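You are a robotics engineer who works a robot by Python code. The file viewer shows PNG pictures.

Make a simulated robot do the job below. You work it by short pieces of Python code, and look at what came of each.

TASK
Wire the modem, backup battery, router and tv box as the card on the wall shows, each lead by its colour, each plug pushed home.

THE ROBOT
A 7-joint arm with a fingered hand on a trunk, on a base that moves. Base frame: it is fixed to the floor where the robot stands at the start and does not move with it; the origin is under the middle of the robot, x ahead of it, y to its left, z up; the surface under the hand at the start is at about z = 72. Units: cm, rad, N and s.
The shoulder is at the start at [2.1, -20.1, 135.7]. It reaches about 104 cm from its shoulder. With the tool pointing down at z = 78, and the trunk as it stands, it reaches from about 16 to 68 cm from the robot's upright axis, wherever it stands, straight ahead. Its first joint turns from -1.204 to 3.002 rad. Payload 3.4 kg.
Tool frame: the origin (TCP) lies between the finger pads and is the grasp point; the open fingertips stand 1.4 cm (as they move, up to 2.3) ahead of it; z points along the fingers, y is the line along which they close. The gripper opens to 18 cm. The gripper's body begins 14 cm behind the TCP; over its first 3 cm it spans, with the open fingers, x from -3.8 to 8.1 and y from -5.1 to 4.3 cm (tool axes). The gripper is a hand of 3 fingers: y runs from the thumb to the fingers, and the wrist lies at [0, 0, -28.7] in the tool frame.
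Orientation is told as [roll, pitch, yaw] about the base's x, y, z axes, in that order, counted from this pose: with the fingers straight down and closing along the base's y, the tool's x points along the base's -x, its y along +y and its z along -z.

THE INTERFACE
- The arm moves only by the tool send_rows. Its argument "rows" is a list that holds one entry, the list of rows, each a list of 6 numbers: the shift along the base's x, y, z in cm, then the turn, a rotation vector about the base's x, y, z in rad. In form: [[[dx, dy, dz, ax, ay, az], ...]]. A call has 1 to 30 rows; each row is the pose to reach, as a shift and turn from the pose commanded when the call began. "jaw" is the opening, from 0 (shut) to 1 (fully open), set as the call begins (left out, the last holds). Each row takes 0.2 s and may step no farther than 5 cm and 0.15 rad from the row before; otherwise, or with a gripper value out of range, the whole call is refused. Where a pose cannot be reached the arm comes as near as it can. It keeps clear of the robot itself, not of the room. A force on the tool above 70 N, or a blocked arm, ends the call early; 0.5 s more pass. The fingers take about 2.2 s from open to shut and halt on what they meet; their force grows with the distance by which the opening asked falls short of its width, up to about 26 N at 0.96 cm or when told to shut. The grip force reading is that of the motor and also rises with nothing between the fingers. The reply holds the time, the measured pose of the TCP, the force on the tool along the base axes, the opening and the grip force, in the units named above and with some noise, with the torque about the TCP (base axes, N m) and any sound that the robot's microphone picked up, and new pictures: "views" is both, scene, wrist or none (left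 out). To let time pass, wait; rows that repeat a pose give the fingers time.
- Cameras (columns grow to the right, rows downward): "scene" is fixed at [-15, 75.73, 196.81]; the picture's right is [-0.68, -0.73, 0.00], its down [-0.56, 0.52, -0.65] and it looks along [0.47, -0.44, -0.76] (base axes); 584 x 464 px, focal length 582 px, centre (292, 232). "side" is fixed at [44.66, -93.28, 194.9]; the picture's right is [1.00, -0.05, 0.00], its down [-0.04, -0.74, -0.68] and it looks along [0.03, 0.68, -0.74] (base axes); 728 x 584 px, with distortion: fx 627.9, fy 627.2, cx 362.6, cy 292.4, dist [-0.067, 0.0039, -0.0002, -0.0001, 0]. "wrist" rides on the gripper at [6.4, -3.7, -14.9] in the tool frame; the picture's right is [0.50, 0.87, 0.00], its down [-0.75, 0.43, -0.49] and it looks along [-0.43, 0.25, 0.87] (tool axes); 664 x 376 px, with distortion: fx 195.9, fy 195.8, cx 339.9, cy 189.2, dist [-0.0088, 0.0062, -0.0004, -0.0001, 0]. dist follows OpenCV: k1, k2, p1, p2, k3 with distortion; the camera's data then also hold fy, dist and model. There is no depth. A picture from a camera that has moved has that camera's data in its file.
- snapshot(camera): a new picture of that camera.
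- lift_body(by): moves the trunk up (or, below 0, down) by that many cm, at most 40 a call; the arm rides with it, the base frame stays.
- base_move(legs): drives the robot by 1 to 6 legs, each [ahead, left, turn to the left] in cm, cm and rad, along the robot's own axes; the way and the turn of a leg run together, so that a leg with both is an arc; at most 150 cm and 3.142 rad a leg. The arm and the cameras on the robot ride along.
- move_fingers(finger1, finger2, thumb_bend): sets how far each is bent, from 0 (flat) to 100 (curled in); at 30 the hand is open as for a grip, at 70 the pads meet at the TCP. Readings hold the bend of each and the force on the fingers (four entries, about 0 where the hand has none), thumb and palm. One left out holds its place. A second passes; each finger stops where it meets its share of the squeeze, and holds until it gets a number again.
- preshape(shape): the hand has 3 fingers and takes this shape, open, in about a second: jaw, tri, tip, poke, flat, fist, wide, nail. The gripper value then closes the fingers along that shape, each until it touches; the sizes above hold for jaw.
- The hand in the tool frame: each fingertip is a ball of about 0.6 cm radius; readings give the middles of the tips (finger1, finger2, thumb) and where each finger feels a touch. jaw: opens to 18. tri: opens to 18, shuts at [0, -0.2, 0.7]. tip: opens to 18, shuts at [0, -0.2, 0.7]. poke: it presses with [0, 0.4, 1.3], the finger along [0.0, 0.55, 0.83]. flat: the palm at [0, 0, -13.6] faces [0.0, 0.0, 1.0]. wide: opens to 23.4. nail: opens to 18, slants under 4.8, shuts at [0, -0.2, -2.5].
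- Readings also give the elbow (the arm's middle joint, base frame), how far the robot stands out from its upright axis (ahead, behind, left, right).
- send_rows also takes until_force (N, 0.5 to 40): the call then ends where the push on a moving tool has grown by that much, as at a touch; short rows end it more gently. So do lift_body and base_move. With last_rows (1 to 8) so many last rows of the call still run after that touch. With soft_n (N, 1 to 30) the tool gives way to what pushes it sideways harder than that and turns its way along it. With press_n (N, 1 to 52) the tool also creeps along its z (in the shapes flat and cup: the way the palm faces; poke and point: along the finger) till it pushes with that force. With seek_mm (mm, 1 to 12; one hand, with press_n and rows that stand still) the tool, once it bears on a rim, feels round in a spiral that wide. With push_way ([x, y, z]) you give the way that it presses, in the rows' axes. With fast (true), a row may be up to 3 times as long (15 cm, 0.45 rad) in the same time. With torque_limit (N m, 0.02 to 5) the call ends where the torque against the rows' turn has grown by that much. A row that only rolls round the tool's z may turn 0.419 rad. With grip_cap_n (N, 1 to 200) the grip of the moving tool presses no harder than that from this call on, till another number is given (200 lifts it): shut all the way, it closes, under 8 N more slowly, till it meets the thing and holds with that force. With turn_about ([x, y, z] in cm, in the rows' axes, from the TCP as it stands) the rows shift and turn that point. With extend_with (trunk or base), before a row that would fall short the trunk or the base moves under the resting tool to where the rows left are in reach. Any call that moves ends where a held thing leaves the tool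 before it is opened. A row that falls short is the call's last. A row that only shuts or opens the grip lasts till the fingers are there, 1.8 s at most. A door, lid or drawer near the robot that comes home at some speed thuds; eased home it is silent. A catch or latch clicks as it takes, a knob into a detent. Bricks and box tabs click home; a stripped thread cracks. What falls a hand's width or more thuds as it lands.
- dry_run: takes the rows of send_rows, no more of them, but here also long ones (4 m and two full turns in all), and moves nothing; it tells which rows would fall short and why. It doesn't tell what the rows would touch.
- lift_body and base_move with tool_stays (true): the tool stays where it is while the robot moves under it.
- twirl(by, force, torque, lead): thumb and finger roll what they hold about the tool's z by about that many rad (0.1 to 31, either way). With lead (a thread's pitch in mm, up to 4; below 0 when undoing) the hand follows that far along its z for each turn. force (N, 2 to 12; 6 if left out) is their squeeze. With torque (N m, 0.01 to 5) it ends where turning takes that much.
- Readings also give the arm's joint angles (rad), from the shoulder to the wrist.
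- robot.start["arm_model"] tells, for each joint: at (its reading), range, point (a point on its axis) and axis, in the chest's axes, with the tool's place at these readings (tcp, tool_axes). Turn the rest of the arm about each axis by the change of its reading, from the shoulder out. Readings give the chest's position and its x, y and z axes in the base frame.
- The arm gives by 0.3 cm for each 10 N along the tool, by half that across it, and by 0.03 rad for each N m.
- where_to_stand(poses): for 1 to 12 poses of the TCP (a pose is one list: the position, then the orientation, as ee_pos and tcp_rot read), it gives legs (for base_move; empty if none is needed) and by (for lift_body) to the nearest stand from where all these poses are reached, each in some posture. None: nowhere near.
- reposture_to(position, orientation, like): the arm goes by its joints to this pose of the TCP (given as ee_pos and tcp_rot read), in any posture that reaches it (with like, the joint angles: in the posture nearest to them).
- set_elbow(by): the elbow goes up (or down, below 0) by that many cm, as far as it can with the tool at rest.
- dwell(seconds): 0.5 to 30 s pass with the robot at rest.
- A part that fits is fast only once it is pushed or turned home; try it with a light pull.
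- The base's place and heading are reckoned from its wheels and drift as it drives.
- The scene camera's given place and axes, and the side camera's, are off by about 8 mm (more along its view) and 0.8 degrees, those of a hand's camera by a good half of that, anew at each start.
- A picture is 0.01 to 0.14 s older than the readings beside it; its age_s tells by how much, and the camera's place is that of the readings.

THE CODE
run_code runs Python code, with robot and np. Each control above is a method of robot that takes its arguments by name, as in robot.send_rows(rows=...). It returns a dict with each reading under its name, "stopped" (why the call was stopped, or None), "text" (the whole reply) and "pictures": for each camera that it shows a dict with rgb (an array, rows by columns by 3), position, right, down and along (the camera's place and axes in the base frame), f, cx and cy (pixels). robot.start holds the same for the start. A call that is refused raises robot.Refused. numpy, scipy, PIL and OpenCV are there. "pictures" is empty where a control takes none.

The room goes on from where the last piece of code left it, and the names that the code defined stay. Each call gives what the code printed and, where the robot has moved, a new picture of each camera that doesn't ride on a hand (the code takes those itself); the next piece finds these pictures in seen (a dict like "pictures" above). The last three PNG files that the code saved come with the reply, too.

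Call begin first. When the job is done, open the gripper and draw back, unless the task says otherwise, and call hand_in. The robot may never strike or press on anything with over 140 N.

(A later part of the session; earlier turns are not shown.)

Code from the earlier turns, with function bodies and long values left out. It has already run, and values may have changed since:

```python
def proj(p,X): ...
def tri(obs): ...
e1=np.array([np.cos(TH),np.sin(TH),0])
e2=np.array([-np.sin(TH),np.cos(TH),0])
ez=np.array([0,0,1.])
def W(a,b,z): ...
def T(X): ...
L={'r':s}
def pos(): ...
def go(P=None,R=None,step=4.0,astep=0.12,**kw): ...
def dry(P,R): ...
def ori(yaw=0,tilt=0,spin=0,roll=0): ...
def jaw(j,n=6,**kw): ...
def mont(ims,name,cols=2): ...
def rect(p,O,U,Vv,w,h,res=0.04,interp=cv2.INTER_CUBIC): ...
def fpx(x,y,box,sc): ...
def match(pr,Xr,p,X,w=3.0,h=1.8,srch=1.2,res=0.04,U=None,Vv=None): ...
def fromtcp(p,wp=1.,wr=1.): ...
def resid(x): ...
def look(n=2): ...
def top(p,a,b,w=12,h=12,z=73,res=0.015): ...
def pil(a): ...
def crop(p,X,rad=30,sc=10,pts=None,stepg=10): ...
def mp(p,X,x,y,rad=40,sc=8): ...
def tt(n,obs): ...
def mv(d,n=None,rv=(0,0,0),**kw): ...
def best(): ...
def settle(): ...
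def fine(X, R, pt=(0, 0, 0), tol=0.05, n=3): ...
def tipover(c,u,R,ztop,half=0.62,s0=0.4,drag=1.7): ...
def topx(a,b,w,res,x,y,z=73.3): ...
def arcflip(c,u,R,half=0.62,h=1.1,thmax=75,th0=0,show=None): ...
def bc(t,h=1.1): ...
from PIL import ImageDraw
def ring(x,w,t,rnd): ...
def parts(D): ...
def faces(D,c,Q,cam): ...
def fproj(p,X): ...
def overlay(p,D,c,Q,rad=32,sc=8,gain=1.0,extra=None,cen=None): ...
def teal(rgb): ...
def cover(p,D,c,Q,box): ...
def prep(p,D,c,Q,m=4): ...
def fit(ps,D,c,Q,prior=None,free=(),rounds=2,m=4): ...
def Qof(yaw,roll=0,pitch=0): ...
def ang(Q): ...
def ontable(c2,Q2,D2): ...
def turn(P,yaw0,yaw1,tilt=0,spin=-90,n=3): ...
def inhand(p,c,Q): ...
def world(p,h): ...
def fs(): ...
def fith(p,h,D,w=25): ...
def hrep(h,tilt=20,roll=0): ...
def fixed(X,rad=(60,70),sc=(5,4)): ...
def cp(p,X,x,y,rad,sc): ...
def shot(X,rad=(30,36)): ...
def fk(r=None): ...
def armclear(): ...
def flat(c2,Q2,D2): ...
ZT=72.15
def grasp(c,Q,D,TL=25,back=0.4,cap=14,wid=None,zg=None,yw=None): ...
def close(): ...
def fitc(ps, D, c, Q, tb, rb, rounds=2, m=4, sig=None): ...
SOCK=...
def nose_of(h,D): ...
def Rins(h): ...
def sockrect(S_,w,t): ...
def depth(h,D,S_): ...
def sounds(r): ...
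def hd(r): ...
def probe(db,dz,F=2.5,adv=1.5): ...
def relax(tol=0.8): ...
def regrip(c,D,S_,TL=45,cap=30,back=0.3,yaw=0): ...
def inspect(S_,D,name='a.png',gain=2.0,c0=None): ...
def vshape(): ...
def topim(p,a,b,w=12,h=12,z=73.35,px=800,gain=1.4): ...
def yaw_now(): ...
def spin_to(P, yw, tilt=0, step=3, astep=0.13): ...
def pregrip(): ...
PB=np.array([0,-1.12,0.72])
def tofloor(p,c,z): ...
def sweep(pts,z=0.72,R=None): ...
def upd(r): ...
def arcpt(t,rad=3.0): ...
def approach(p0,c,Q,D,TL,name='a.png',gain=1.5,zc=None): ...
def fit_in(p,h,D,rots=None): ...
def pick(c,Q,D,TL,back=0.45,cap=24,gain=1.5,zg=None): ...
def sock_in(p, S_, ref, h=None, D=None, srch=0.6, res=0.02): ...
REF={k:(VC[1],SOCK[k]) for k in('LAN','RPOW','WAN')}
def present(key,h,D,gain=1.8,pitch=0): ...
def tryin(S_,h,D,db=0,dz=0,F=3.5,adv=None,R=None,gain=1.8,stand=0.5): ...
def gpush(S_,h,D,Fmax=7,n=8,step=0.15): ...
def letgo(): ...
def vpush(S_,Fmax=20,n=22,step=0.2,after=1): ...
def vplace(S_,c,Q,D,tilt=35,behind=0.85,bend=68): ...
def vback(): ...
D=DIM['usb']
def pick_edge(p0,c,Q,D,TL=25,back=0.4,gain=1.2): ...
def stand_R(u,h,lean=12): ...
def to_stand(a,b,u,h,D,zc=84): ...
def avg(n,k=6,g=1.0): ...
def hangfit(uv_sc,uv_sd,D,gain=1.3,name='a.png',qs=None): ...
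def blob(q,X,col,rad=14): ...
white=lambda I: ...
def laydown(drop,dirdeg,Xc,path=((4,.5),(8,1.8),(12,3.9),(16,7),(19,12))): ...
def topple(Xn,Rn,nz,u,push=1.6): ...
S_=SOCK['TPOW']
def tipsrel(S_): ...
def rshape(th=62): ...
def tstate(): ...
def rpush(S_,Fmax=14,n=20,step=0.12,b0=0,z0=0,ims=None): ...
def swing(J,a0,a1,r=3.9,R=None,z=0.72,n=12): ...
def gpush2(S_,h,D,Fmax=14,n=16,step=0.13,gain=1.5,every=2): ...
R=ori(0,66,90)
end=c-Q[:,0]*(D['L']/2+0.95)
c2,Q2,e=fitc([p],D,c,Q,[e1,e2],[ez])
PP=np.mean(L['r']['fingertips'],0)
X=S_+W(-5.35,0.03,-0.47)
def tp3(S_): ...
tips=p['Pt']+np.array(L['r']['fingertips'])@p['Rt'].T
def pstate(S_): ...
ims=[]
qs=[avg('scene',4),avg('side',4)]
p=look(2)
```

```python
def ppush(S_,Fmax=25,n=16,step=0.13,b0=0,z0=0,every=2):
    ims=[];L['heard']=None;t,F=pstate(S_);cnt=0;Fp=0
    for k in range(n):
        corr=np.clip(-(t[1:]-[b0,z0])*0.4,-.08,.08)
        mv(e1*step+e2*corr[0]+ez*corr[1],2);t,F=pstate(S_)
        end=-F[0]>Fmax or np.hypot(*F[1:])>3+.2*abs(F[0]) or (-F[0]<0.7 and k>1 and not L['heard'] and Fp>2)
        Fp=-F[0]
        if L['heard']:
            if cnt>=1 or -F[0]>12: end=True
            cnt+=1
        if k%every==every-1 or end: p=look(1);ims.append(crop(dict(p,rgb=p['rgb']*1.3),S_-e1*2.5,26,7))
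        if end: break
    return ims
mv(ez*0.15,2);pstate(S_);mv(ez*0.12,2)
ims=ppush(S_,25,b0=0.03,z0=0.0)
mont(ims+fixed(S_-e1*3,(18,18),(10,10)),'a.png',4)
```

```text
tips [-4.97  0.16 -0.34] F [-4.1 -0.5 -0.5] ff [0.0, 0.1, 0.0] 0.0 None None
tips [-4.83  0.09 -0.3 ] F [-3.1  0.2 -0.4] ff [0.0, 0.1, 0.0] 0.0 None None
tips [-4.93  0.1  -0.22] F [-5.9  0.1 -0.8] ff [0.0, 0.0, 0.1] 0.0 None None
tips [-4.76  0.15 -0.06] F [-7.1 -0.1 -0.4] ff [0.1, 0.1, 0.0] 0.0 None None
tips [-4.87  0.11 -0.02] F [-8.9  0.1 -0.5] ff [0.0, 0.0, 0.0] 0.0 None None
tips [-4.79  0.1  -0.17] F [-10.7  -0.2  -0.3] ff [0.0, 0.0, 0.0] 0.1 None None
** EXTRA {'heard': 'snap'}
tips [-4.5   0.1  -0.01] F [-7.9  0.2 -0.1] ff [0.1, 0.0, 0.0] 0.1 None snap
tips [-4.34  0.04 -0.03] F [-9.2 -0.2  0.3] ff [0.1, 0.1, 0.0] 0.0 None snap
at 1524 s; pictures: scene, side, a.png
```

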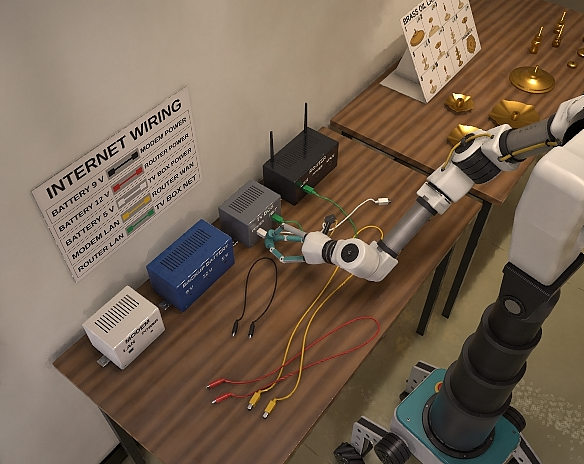

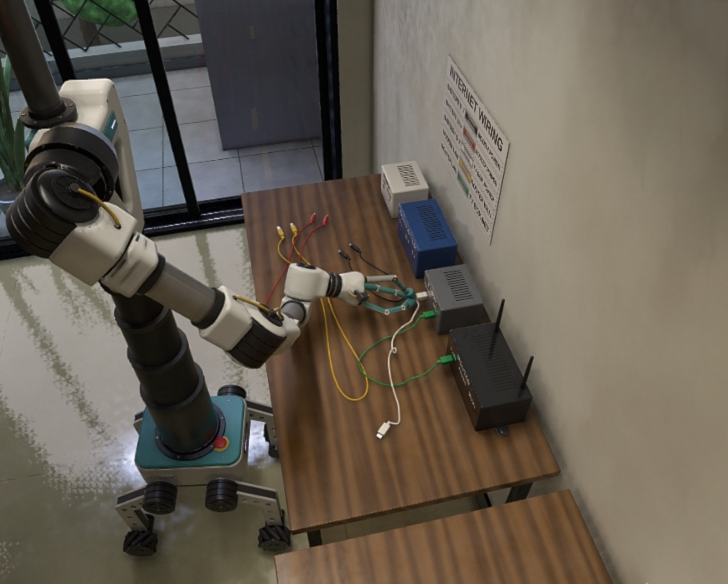

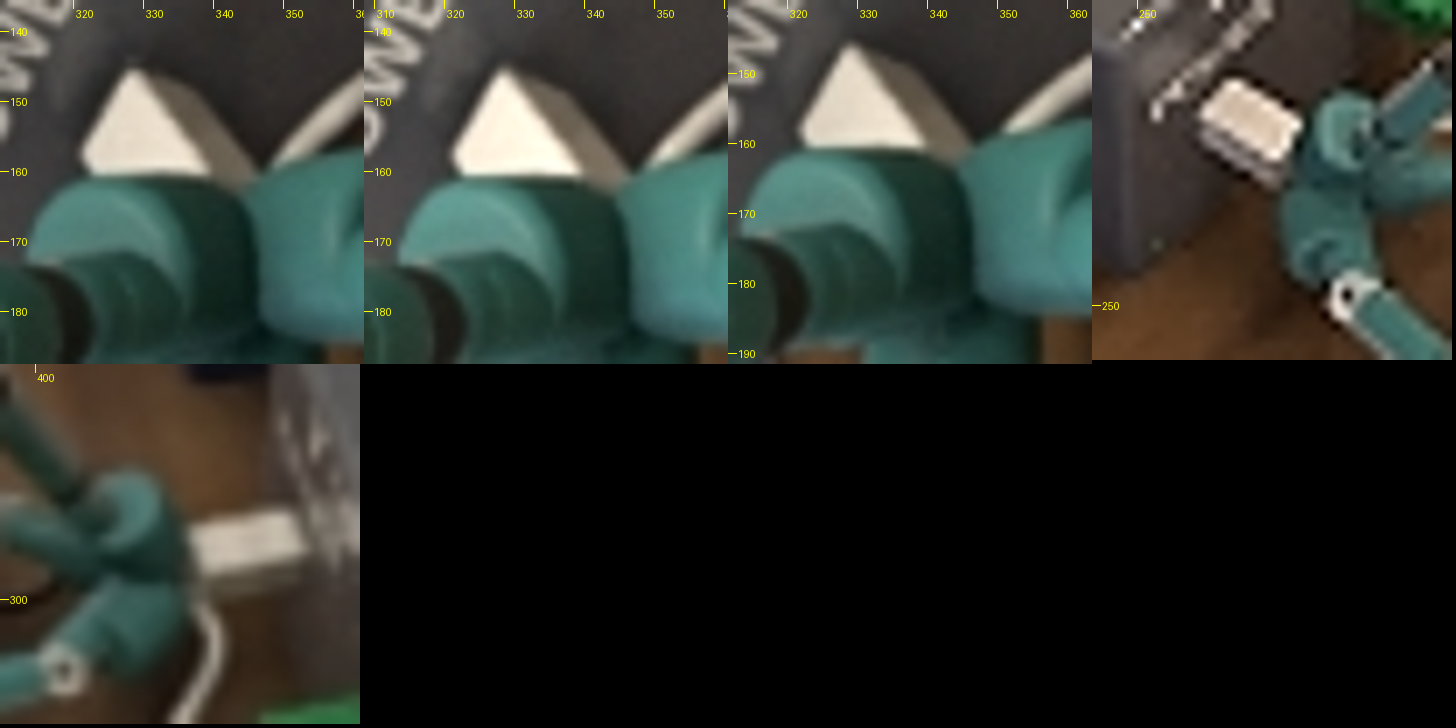

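```python
for k in range(4):
    mv(e1*0.13,2);t,F=pstate(S_)
    if -F[0]>13: break
def pback():
    mv(-e1*1.0,5);mv(-e1*1.5+ez*1.5,3);mv(-e1*1+ez*4,3);go(pos()+ez*1,ori(0,35,40));upd(robot.preshape(shape='jaw'));upd(robot.move_fingers(finger1=52,finger2=52,thumb_bend=52))
pback()
c,Q,p1,p2=inspect(S_,D,gain=1.3)
```

```text
tips [-4.38  0.06 -0.1 ] F [-12.2   0.2   0.4] ff [0.1, 0.1, 0.1] 0.0 None snap
tips [-4.38  0.07 -0.07] F [-12.   -0.4   0.6] ff [0.0, 0.0, 0.0] 0.1 None snap
tips [-4.38  0.09 -0.06] F [-13.6   0.4   0.8] ff [0.0, 0.0, 0.0] 0.0 None snap
[-1.445  0.051 -0.256] [1.615 2.698 4.425] 14.078045467944921 gap 0.07
at 1543 s; pictures: scene, side, a.png
```

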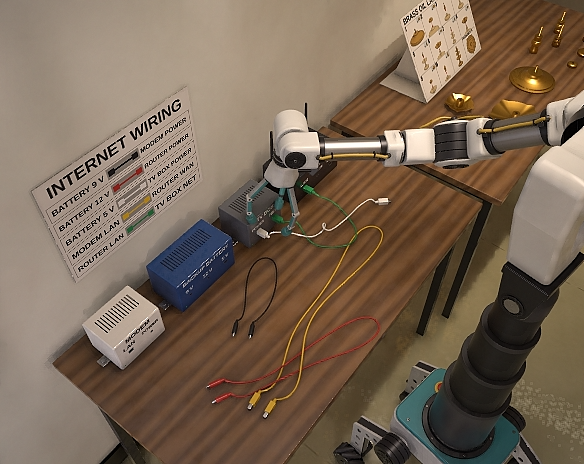

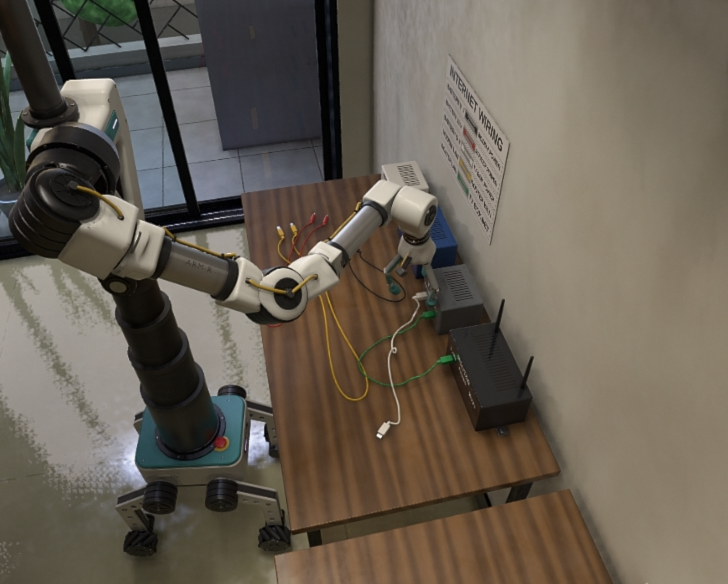

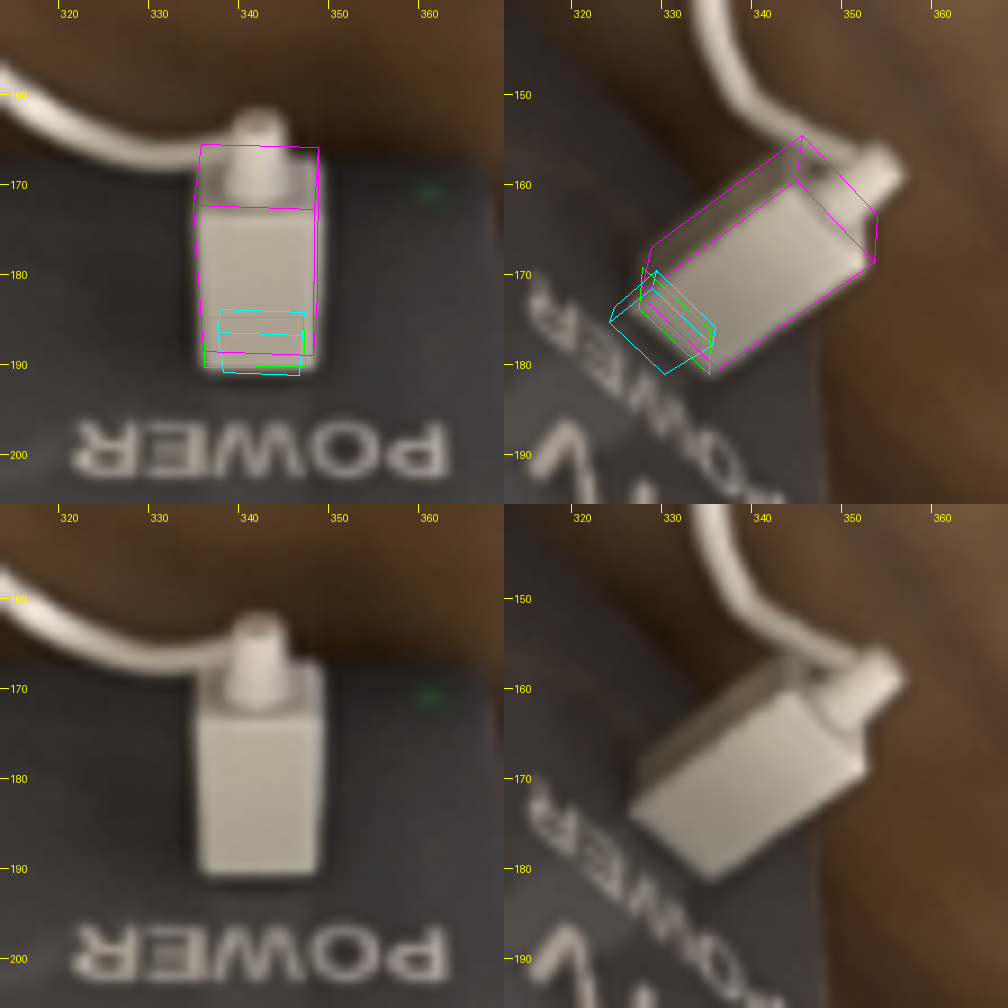

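```python
go(W(58,5,86),ori(10,15,-30));jaw(0.6,10)
VB=[]
for b in (15,21.5):
    go(W(57,b,80),ori(0,50,-30));go(W(60,b,79),ori(0,50,-30));armclear();VB.append(look(6))
go(W(58,16,84),ori(0,25,-30));VB.append(look(4))
def frontim(p,b,a=67.45,w=24,hh=11,z=77.4,px=1200,gain=1.5):
    im=pil(gain*rect(p,W(a,b,z),-e2,-ez,w,hh,w/px));d=ImageDraw.Draw(im);k=px/w
    for bb in range(int(np.ceil(b-w/2)),int(b+w/2)+1):
        x=(b+w/2-bb)*k;d.line([x,0,x,8],fill=(255,255,0));d.text((x+2,8),str(bb),fill=(255,255,0))
    for zz in range(int(np.ceil(z-hh/2)),int(z+hh/2)+1):
        y=(z+hh/2-zz)*k;d.line([0,y,8,y],fill=(255,255,0));d.text((10,y-5),str(zz),fill=(255,255,0))
    return im
mont([frontim(p,21.5,px=1000) for p in VB],'a.png',1)
```

```text
arm clear: table 14.5 wall 39.6 elbow [ 16.64  -12.926 102.365]
arm clear: table 13.9 wall 40.0 elbow [ 17.446  -6.711 104.653]
at 1557 s; pictures: scene, side, a.png
```

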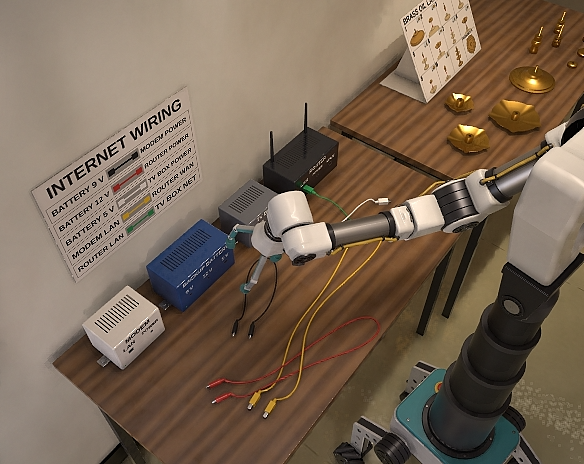

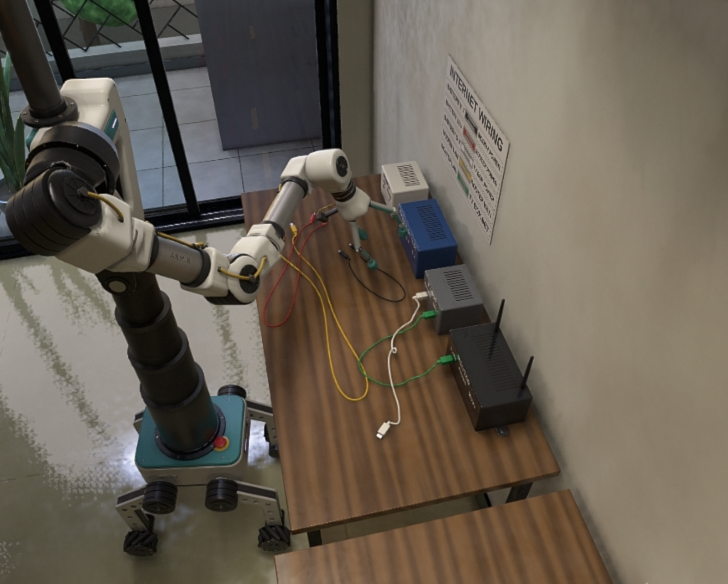

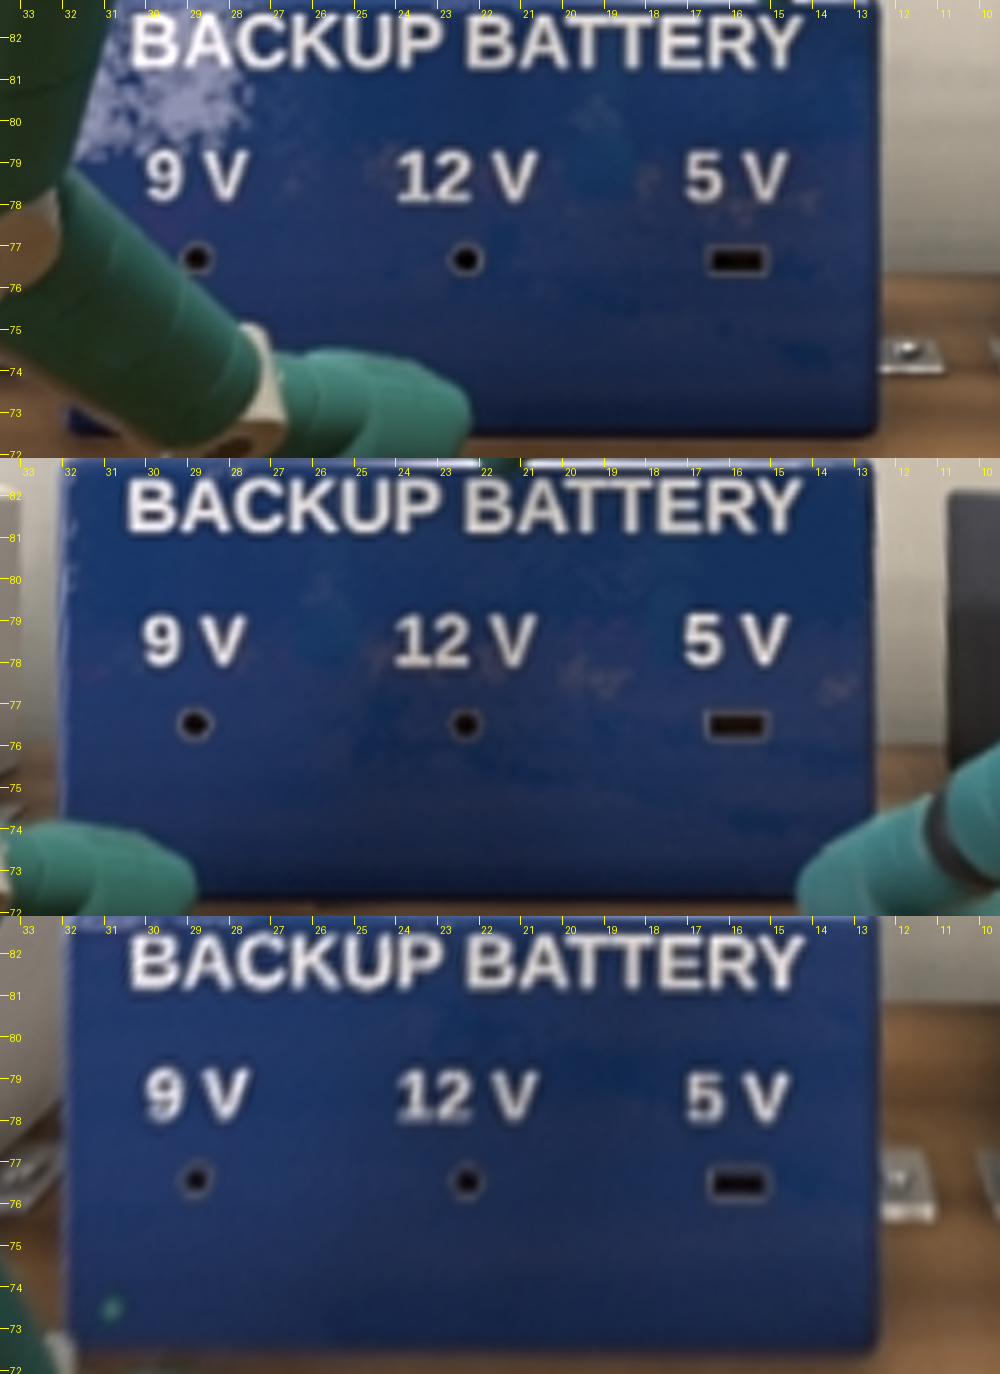

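```python
def darkc(p,S_,w=2.0,hh=1.6):
    for it in range(2):
        I=rect(p,S_,-e2,-ez,w,hh,0.02).mean(2);bg=np.median(np.r_[I[0],I[-1],I[:,0],I[:,-1]]);m=np.clip((bg*0.8-I)/bg,0,0.4)
        yy,xx=np.mgrid[:I.shape[0],:I.shape[1]];x=(m*xx).sum()/m.sum()-(I.shape[1]-1)/2;y=(m*yy).sum()/m.sum()-(I.shape[0]-1)/2
        S_=S_-e2*x*.02-ez*y*.02
    return S_
for key,b,i in (('5V',15.78,0),('12V',22.3,1),('9V',28.8,1)):
    Xs=[darkc(p,W(67.45,b,76.57)) for p in VB];use=[1,2] if key=='9V' else [0,1,2]
    X,e=tri([(VB[k],*proj(VB[k],Xs[k])[0]) for k in use]);print(key,T(np.array(Xs)),T(X))
    SOCK[key]=W(67.45,np.mean([T(Xs[k])[1] for k in use]),76.57);REF[key]=(VB[i],Xs[i])
go(W(50,-5,86),ori(0,10,-30));upd(robot.move_fingers(finger1=45,finger2=45,thumb_bend=45));go(W(47,-31,80),ori(60,0,-30));pw2=look(3)
topim(pw2,48,-30,18,18,ZT+1.2,800,1.3).save('a.png')
```

```text
5V [[67.45  15.817 76.628]
 [67.45  15.824 76.47 ]
 [67.45  15.77  76.461]] [67.356 15.81  76.563]
12V [[67.45  22.315 76.659]
 [67.45  22.315 76.485]
 [67.45  22.272 76.515]] [67.376 22.286 76.586]
9V [[67.45  28.772 76.684]
 [67.45  28.82  76.505]
 [67.45  28.781 76.554]] [67.551 28.845 76.476]
at 1564 s; pictures: scene, side, a.png
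```

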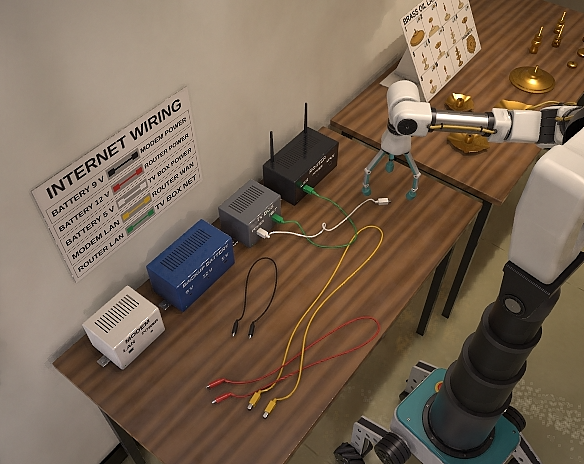

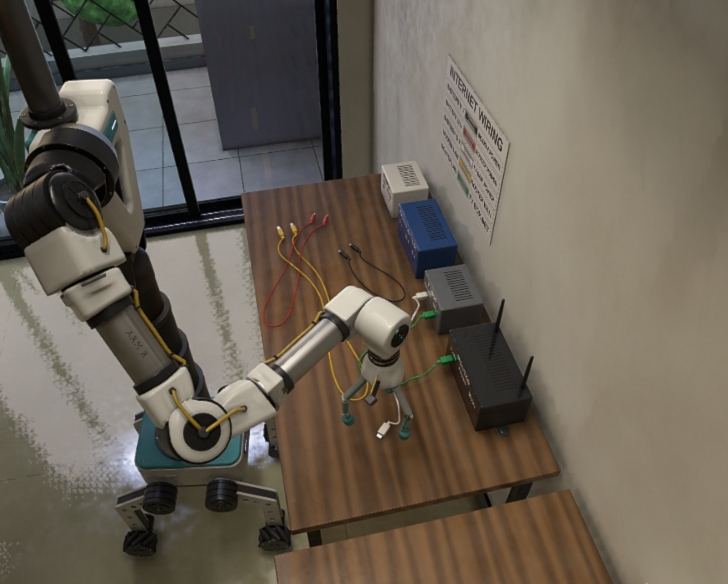

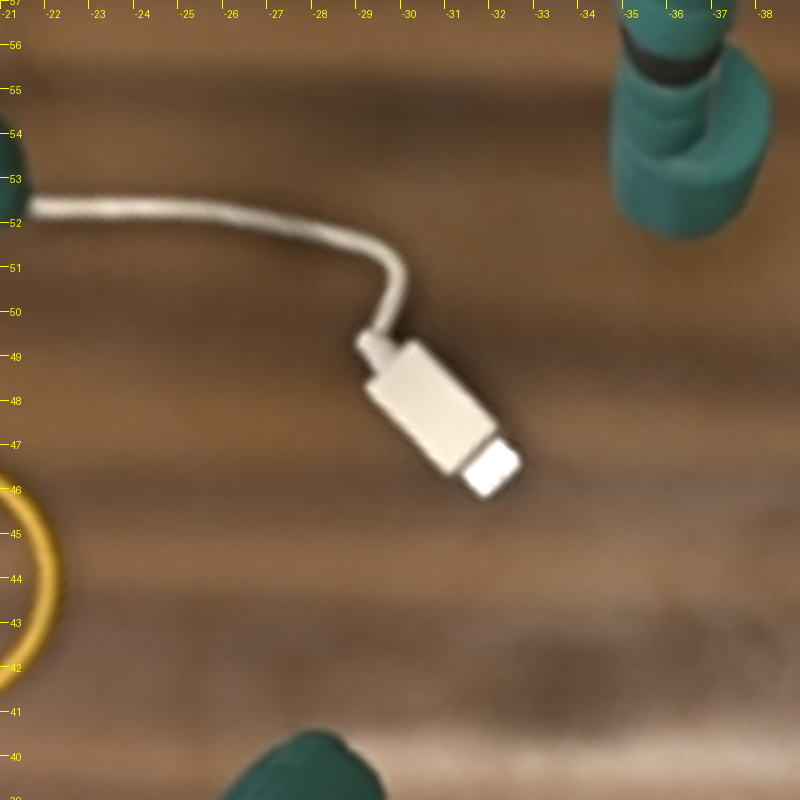

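```python
TL=26
c,Q,ims=approach(pw2,W(47.85,-30.7,ZT+.6),Qof(-136),D,TL,gain=1.2)
h0,h,im2=pick(c,Q,D,TL,back=0.5,cap=22,gain=1.2,zg=ZT+0.86)
mont(ims+im2,'a.png',4)
```

```text
turned -166 q7 0.897
arm clear: table 23.5 wall 19.9 elbow [ 21.696 -22.333 105.087]
first [ 47.804 -30.697  72.75 ] [-136.024    0.       0.   ] near [ 47.813 -30.618  72.75 ] [-136.06    0.      0.  ] 13.8
at grasp [ 0.078 -0.192  0.002]
ff [1.6, 0.0, 0.0] gf 0.9 tips [[0.7, -0.39, 0.69], [-0.83, 0.49, 0.72], [0.02, -3.06, 0.65]] touch [[0.8, -0.84, 1.36], None, None] F [ 0.246 -0.337  0.69 ]
seen at [-0.123  0.17   0.   ] [-139.835    0.       0.   ]
ff [8.4, 0.4, 0.1] gf 8.9 tips [[0.82, -0.18, 0.79], [-0.54, 0.37, 0.74], [0.03, -2.41, 0.99]] touch [[0.77, -0.67, 0.94], [-0.72, -0.22, 0.82], [0.08, -2.1, 1.05]] F [-0.14  -0.108  3.16 ]
in hand c [-0.012 -1.042  1.087] yaw,pitch,roll [ 2.7    0.054 -0.066]
ff [6.8, 2.2, 0.0] gf 9.0 tips [[1.42, -0.34, 0.72], [-0.36, 0.7, 0.75], [0.04, -2.27, 1.02]] touch [[1.15, -0.68, 0.78], [-0.56, 0.41, 1.44], [0.21, -2.01, 1.02]] F [-0.21   0.138 -0.05 ]
in hand c [ 0.33  -0.996  1.214] yaw,pitch,roll [ 15.93    8.372 -12.325]
at 1591 s; pictures: scene, side, a.png
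```

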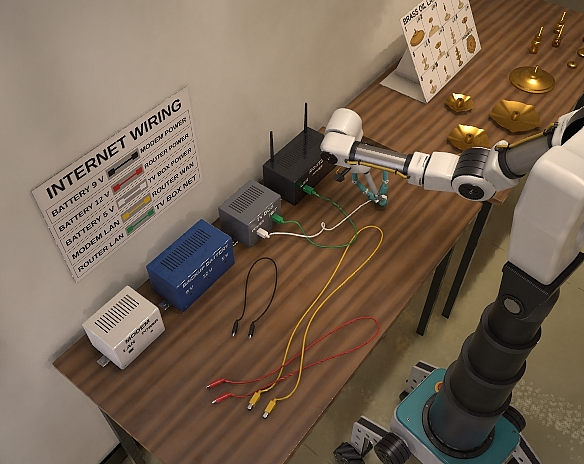

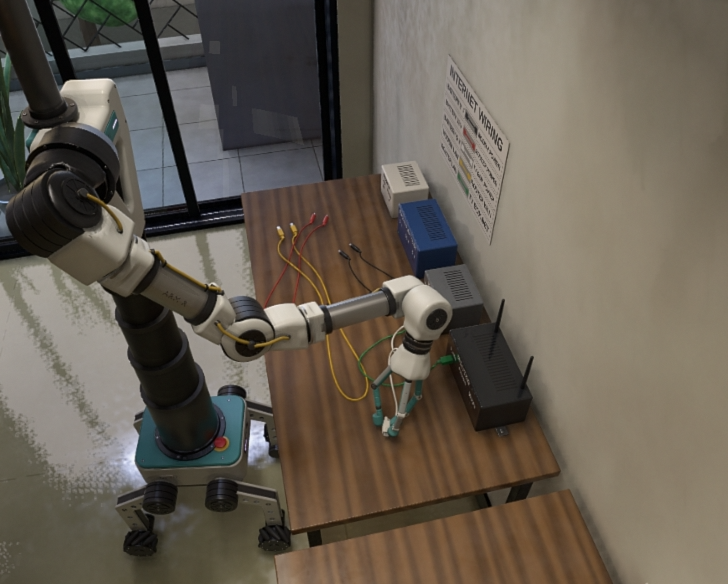

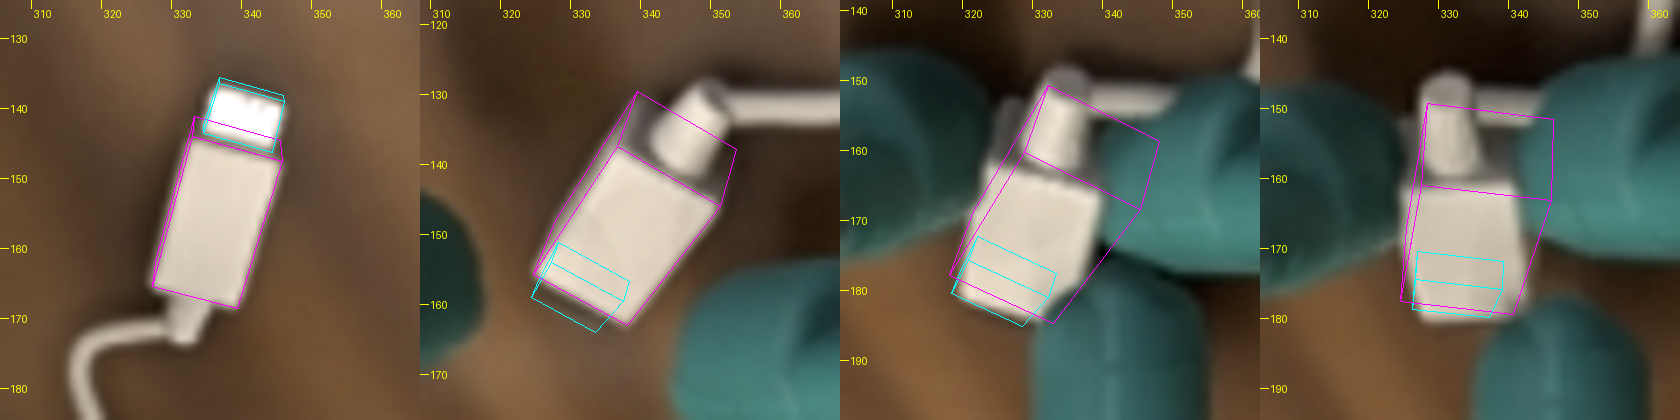

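```python
r=mv([0,0,-1.2],8,until_force=1.0);upd(robot.move_fingers(finger1=66,finger2=66,thumb_bend=57));settle();fs();mv(ez*3,5)
upd(robot.preshape(shape='jaw'));upd(robot.move_fingers(finger1=50,finger2=50,thumb_bend=50));go(W(47.8,-30.7,78),ori(-136,5,0));pw2=look(3)
topim(pw2,48,-30,14,14,ZT+1.2,700,1.3).save('a.png')
```

```text
ff [0.0, 0.0, 0.0] gf 0.1 tips [[1.37, 0.78, 0.62], [-1.28, 0.81, 0.77], [0.02, -3.81, 0.85]] touch None F [-0.078  0.369 -0.07 ]
at 1600 s; pictures: scene, side, a.png
```

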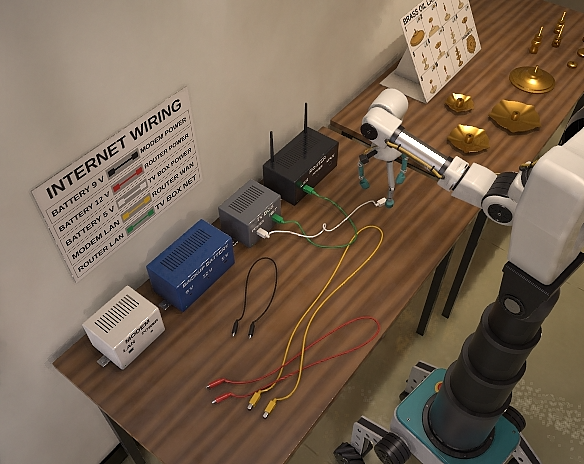

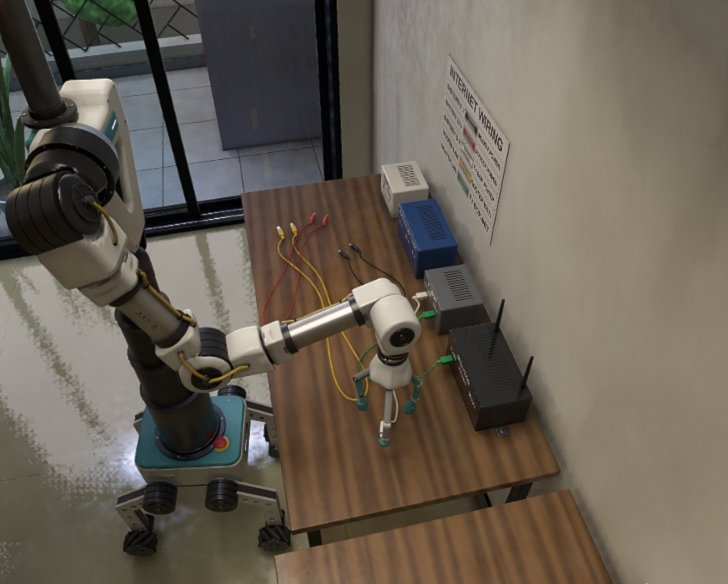

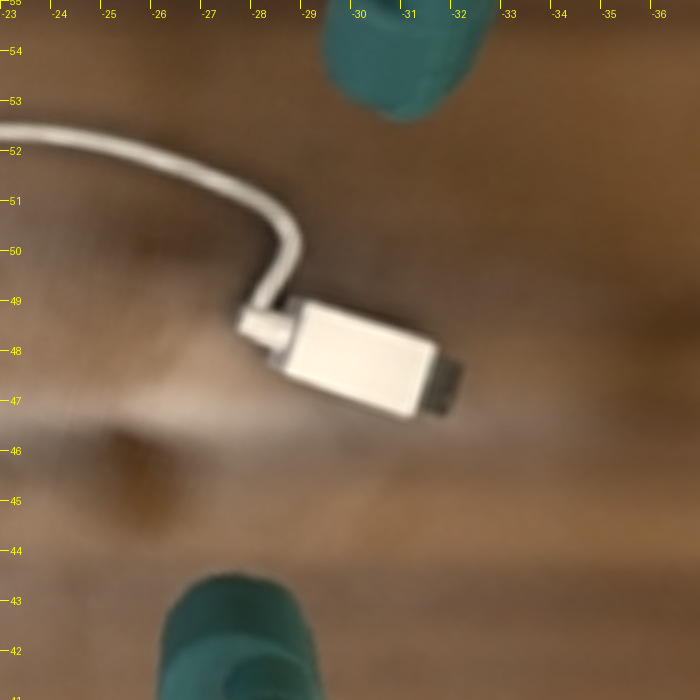

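```python
go(W(47.8,-30.7,80),ori(-136,0,0))
swing((48.6,-28.1),-78,-150,r=3.9,R=ori(-226,22,90))
upd(robot.preshape(shape='jaw'));upd(robot.move_fingers(finger1=50,finger2=50,thumb_bend=50));go(W(46.5,-29,78),ori(-160,5,0));pw2=look(3);print(L['r']['joint angles'])
topim(pw2,47,-29,14,14,ZT+1.2,700,1.3).save('a.png')
```

```text
None
[0.325, 0.124, -0.328, 1.573, 0.204, -1.922, 1.388]
at 1619 s; pictures: scene, side, a.png
```

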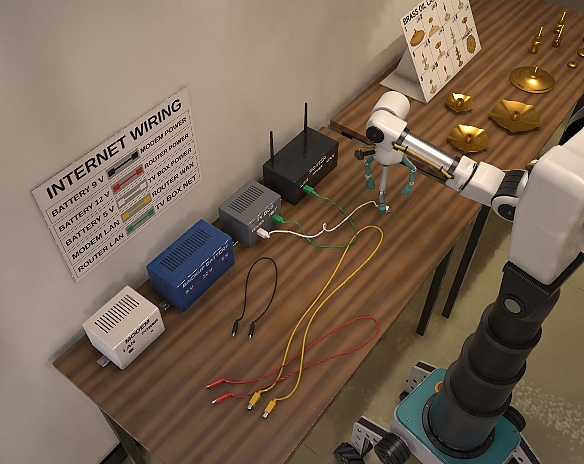

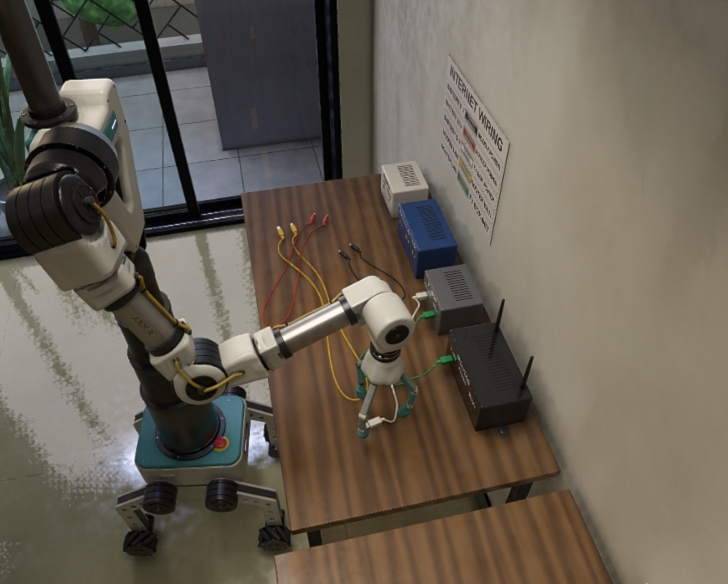

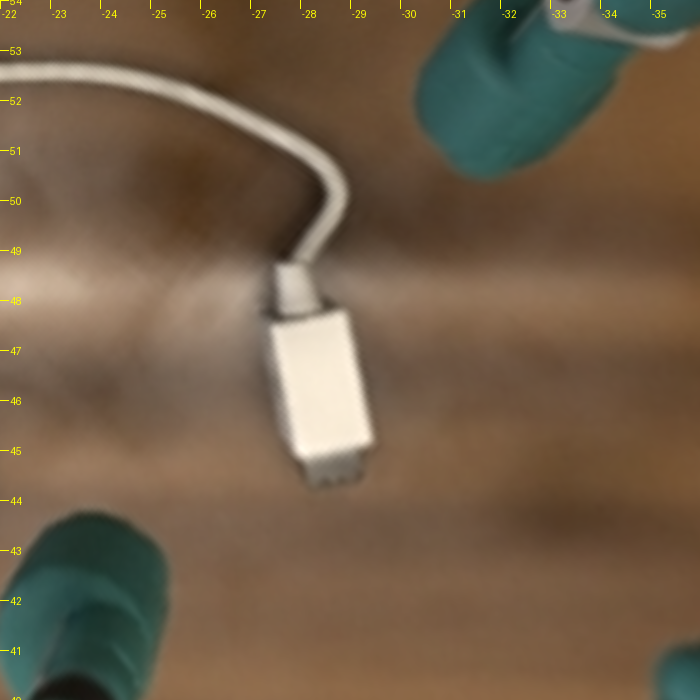

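```python
R=ori(-168,25,0);dry(W(46.3,-28.4,ZT+1)-R@PB,R)
```

```text
every row is in reach
fingertips at the last pose, as now bent (base frame): [[55.5, -22.0, 71.3], [48.0, -25.1, 75.1], [48.9, -16.5, 73.2]]
at 1619 s; pictures: scene, side
```

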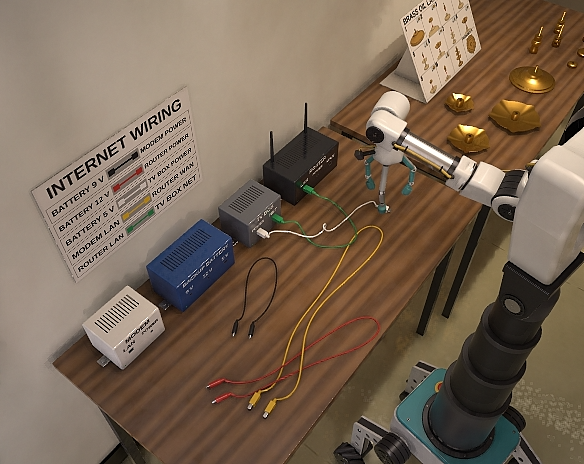

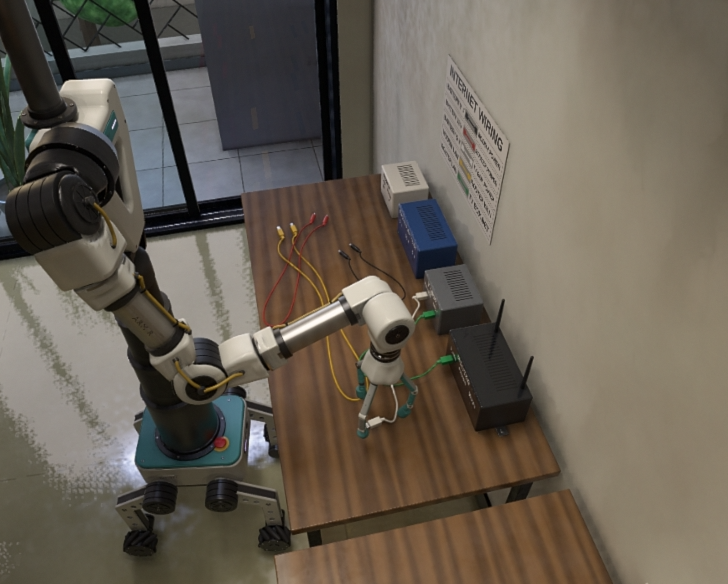

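```python
TL=24
c,Q,ims=approach(pw2,W(46.3,-28.4,ZT+.6),Qof(-168),D,TL,gain=1.2)
h0,h,im2=pick(c,Q,D,TL,back=0.55,cap=22,gain=1.2,zg=ZT+0.95)
mont(ims+im2,'a.png',4)
```

```text
turned -8 q7 1.655
arm clear: table 24.8 wall 19.5 elbow [ 21.886 -26.998 105.834]
first [ 46.289 -28.435  72.75 ] [-168.699    0.       0.   ] near [ 46.348 -28.41   72.75 ] [-169.137    0.       0.   ] 12.7
at grasp [-0.027  0.035 -0.217]
ff [0.1, 0.0, 0.1] gf 0.0 tips [[0.69, 1.56, 0.44], [-0.8, 0.34, 0.68], [-0.04, -3.13, 0.68]] touch None F [-0.425  0.063  0.54 ]
seen at [-0.355  0.439  0.   ] [-161.023    0.       0.   ]
ff [5.4, 4.4, 0.0] gf 10.5 tips [[0.61, 0.3, 0.74], [-0.36, 0.42, 0.68], [-0.01, -2.0, 0.94]] touch [[0.63, -0.04, 0.72], [-0.44, 0.04, 0.71], [0.15, -1.69, 1.01]] F [-0.029 -0.228  2.44 ]
in hand c [-0.805 -0.912  1.432] yaw,pitch,roll [21.767  0.129  0.024]
ff [5.2, 4.2, 0.0] gf 9.3 tips [[0.61, 0.3, 0.74], [-0.36, 0.42, 0.68], [0.03, -2.07, 1.06]] touch [[0.62, -0.09, 0.75], [-0.44, 0.04, 0.71], [0.01, -1.69, 0.87]] F [ 0.416 -0.234 -0.05 ]
in hand c [-0.779 -0.9    1.441] yaw,pitch,roll [21.869  0.919  0.769]
at 1641 s; pictures: scene, side, a.png
```

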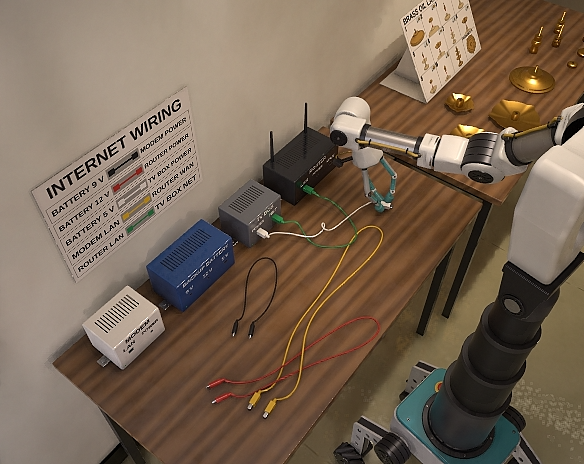

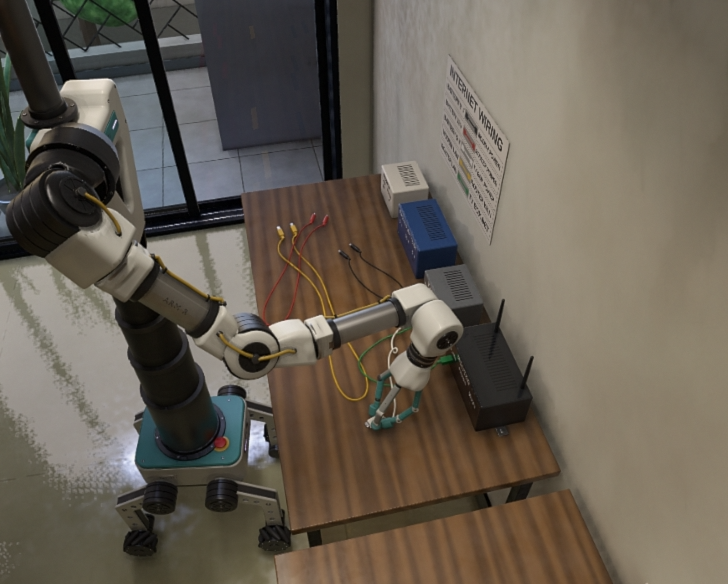

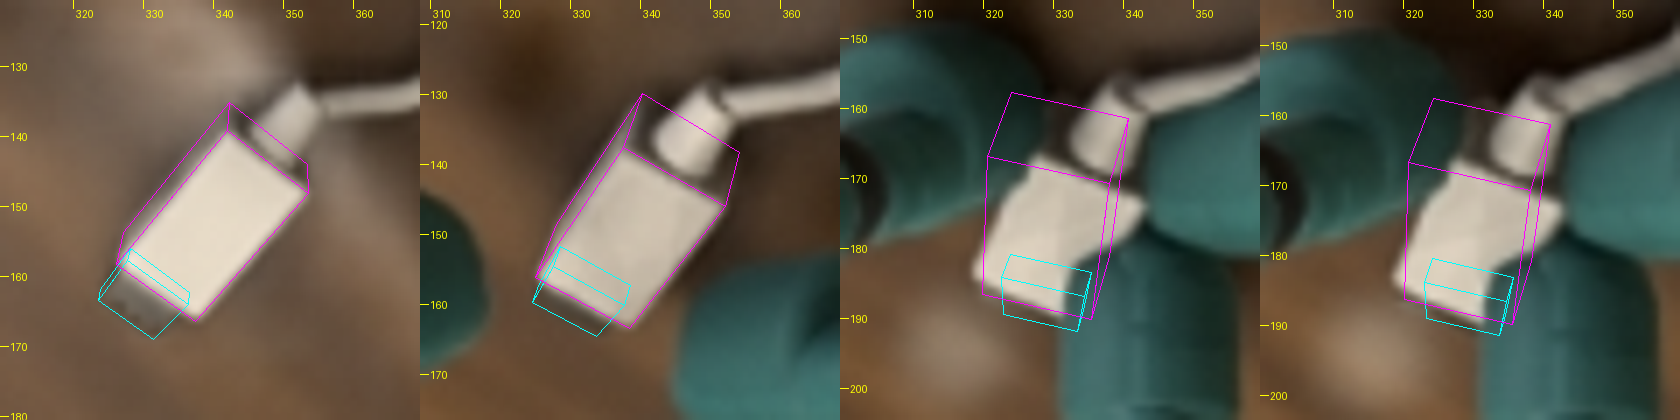

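```python
mv([0,0,4],4)
go(W(46,-22,79),ori(-130,8,0),step=2,astep=.1);go(W(45,-12,79),ori(-70,8,0),step=2,astep=.1);go(W(45,0,79),ori(-20,15,0),step=2,astep=.1);go(W(50,12,78.5),ori(0,TL,0),step=2,astep=.1);go(W(58,15.8,78),ori(0,TL,0),step=2,astep=.1)
p=look(4);fs();res=[];ims=[]
for yw in (-3,4,10):
    hh=(np.array([-0.72,-0.9,1.43]),ori(0,TL,0).T@Qof(yw));hh,e=fit_in(p,hh,D,[ez]);res.append((e,hh));print(round(e,2),end=' ');hrep(hh,TL)
e,hL=min(res,key=lambda k:k[0]);h,e=fit_in(p,hL,D);print(e);hrep(h,TL)
mont([overlay(p,D,*world(p,hL),30,9,1.2),overlay(p,D,*world(p,h),30,9,1.2),crop(p,world(p,h)[0],30,9)],'a.png',3)
```

```text
ff [5.1, 4.3, 0.1] gf 9.3 tips [[0.75, 0.24, 0.68], [-0.36, 0.42, 0.68], [0.03, -2.07, 1.06]] touch [[0.64, -0.09, 0.75], [-0.36, 0.06, 0.71], [0.0, -1.75, 0.9]] F [-0.422 -0.211 -0.11 ]
10.06 in hand c [-0.619 -0.81   1.457] yaw,pitch,roll [ 6.307  0.017 -0.058]
10.12 in hand c [-0.623 -0.804  1.454] yaw,pitch,roll [ 6.445  0.005 -0.015]
10.12 in hand c [-0.625 -0.8    1.452] yaw,pitch,roll [ 6.426 -0.009  0.021]
9.163797286441172
in hand c [-0.581 -0.797  1.47 ] yaw,pitch,roll [6.183 1.821 1.379]
at 1655 s; pictures: scene, side, a.png
```

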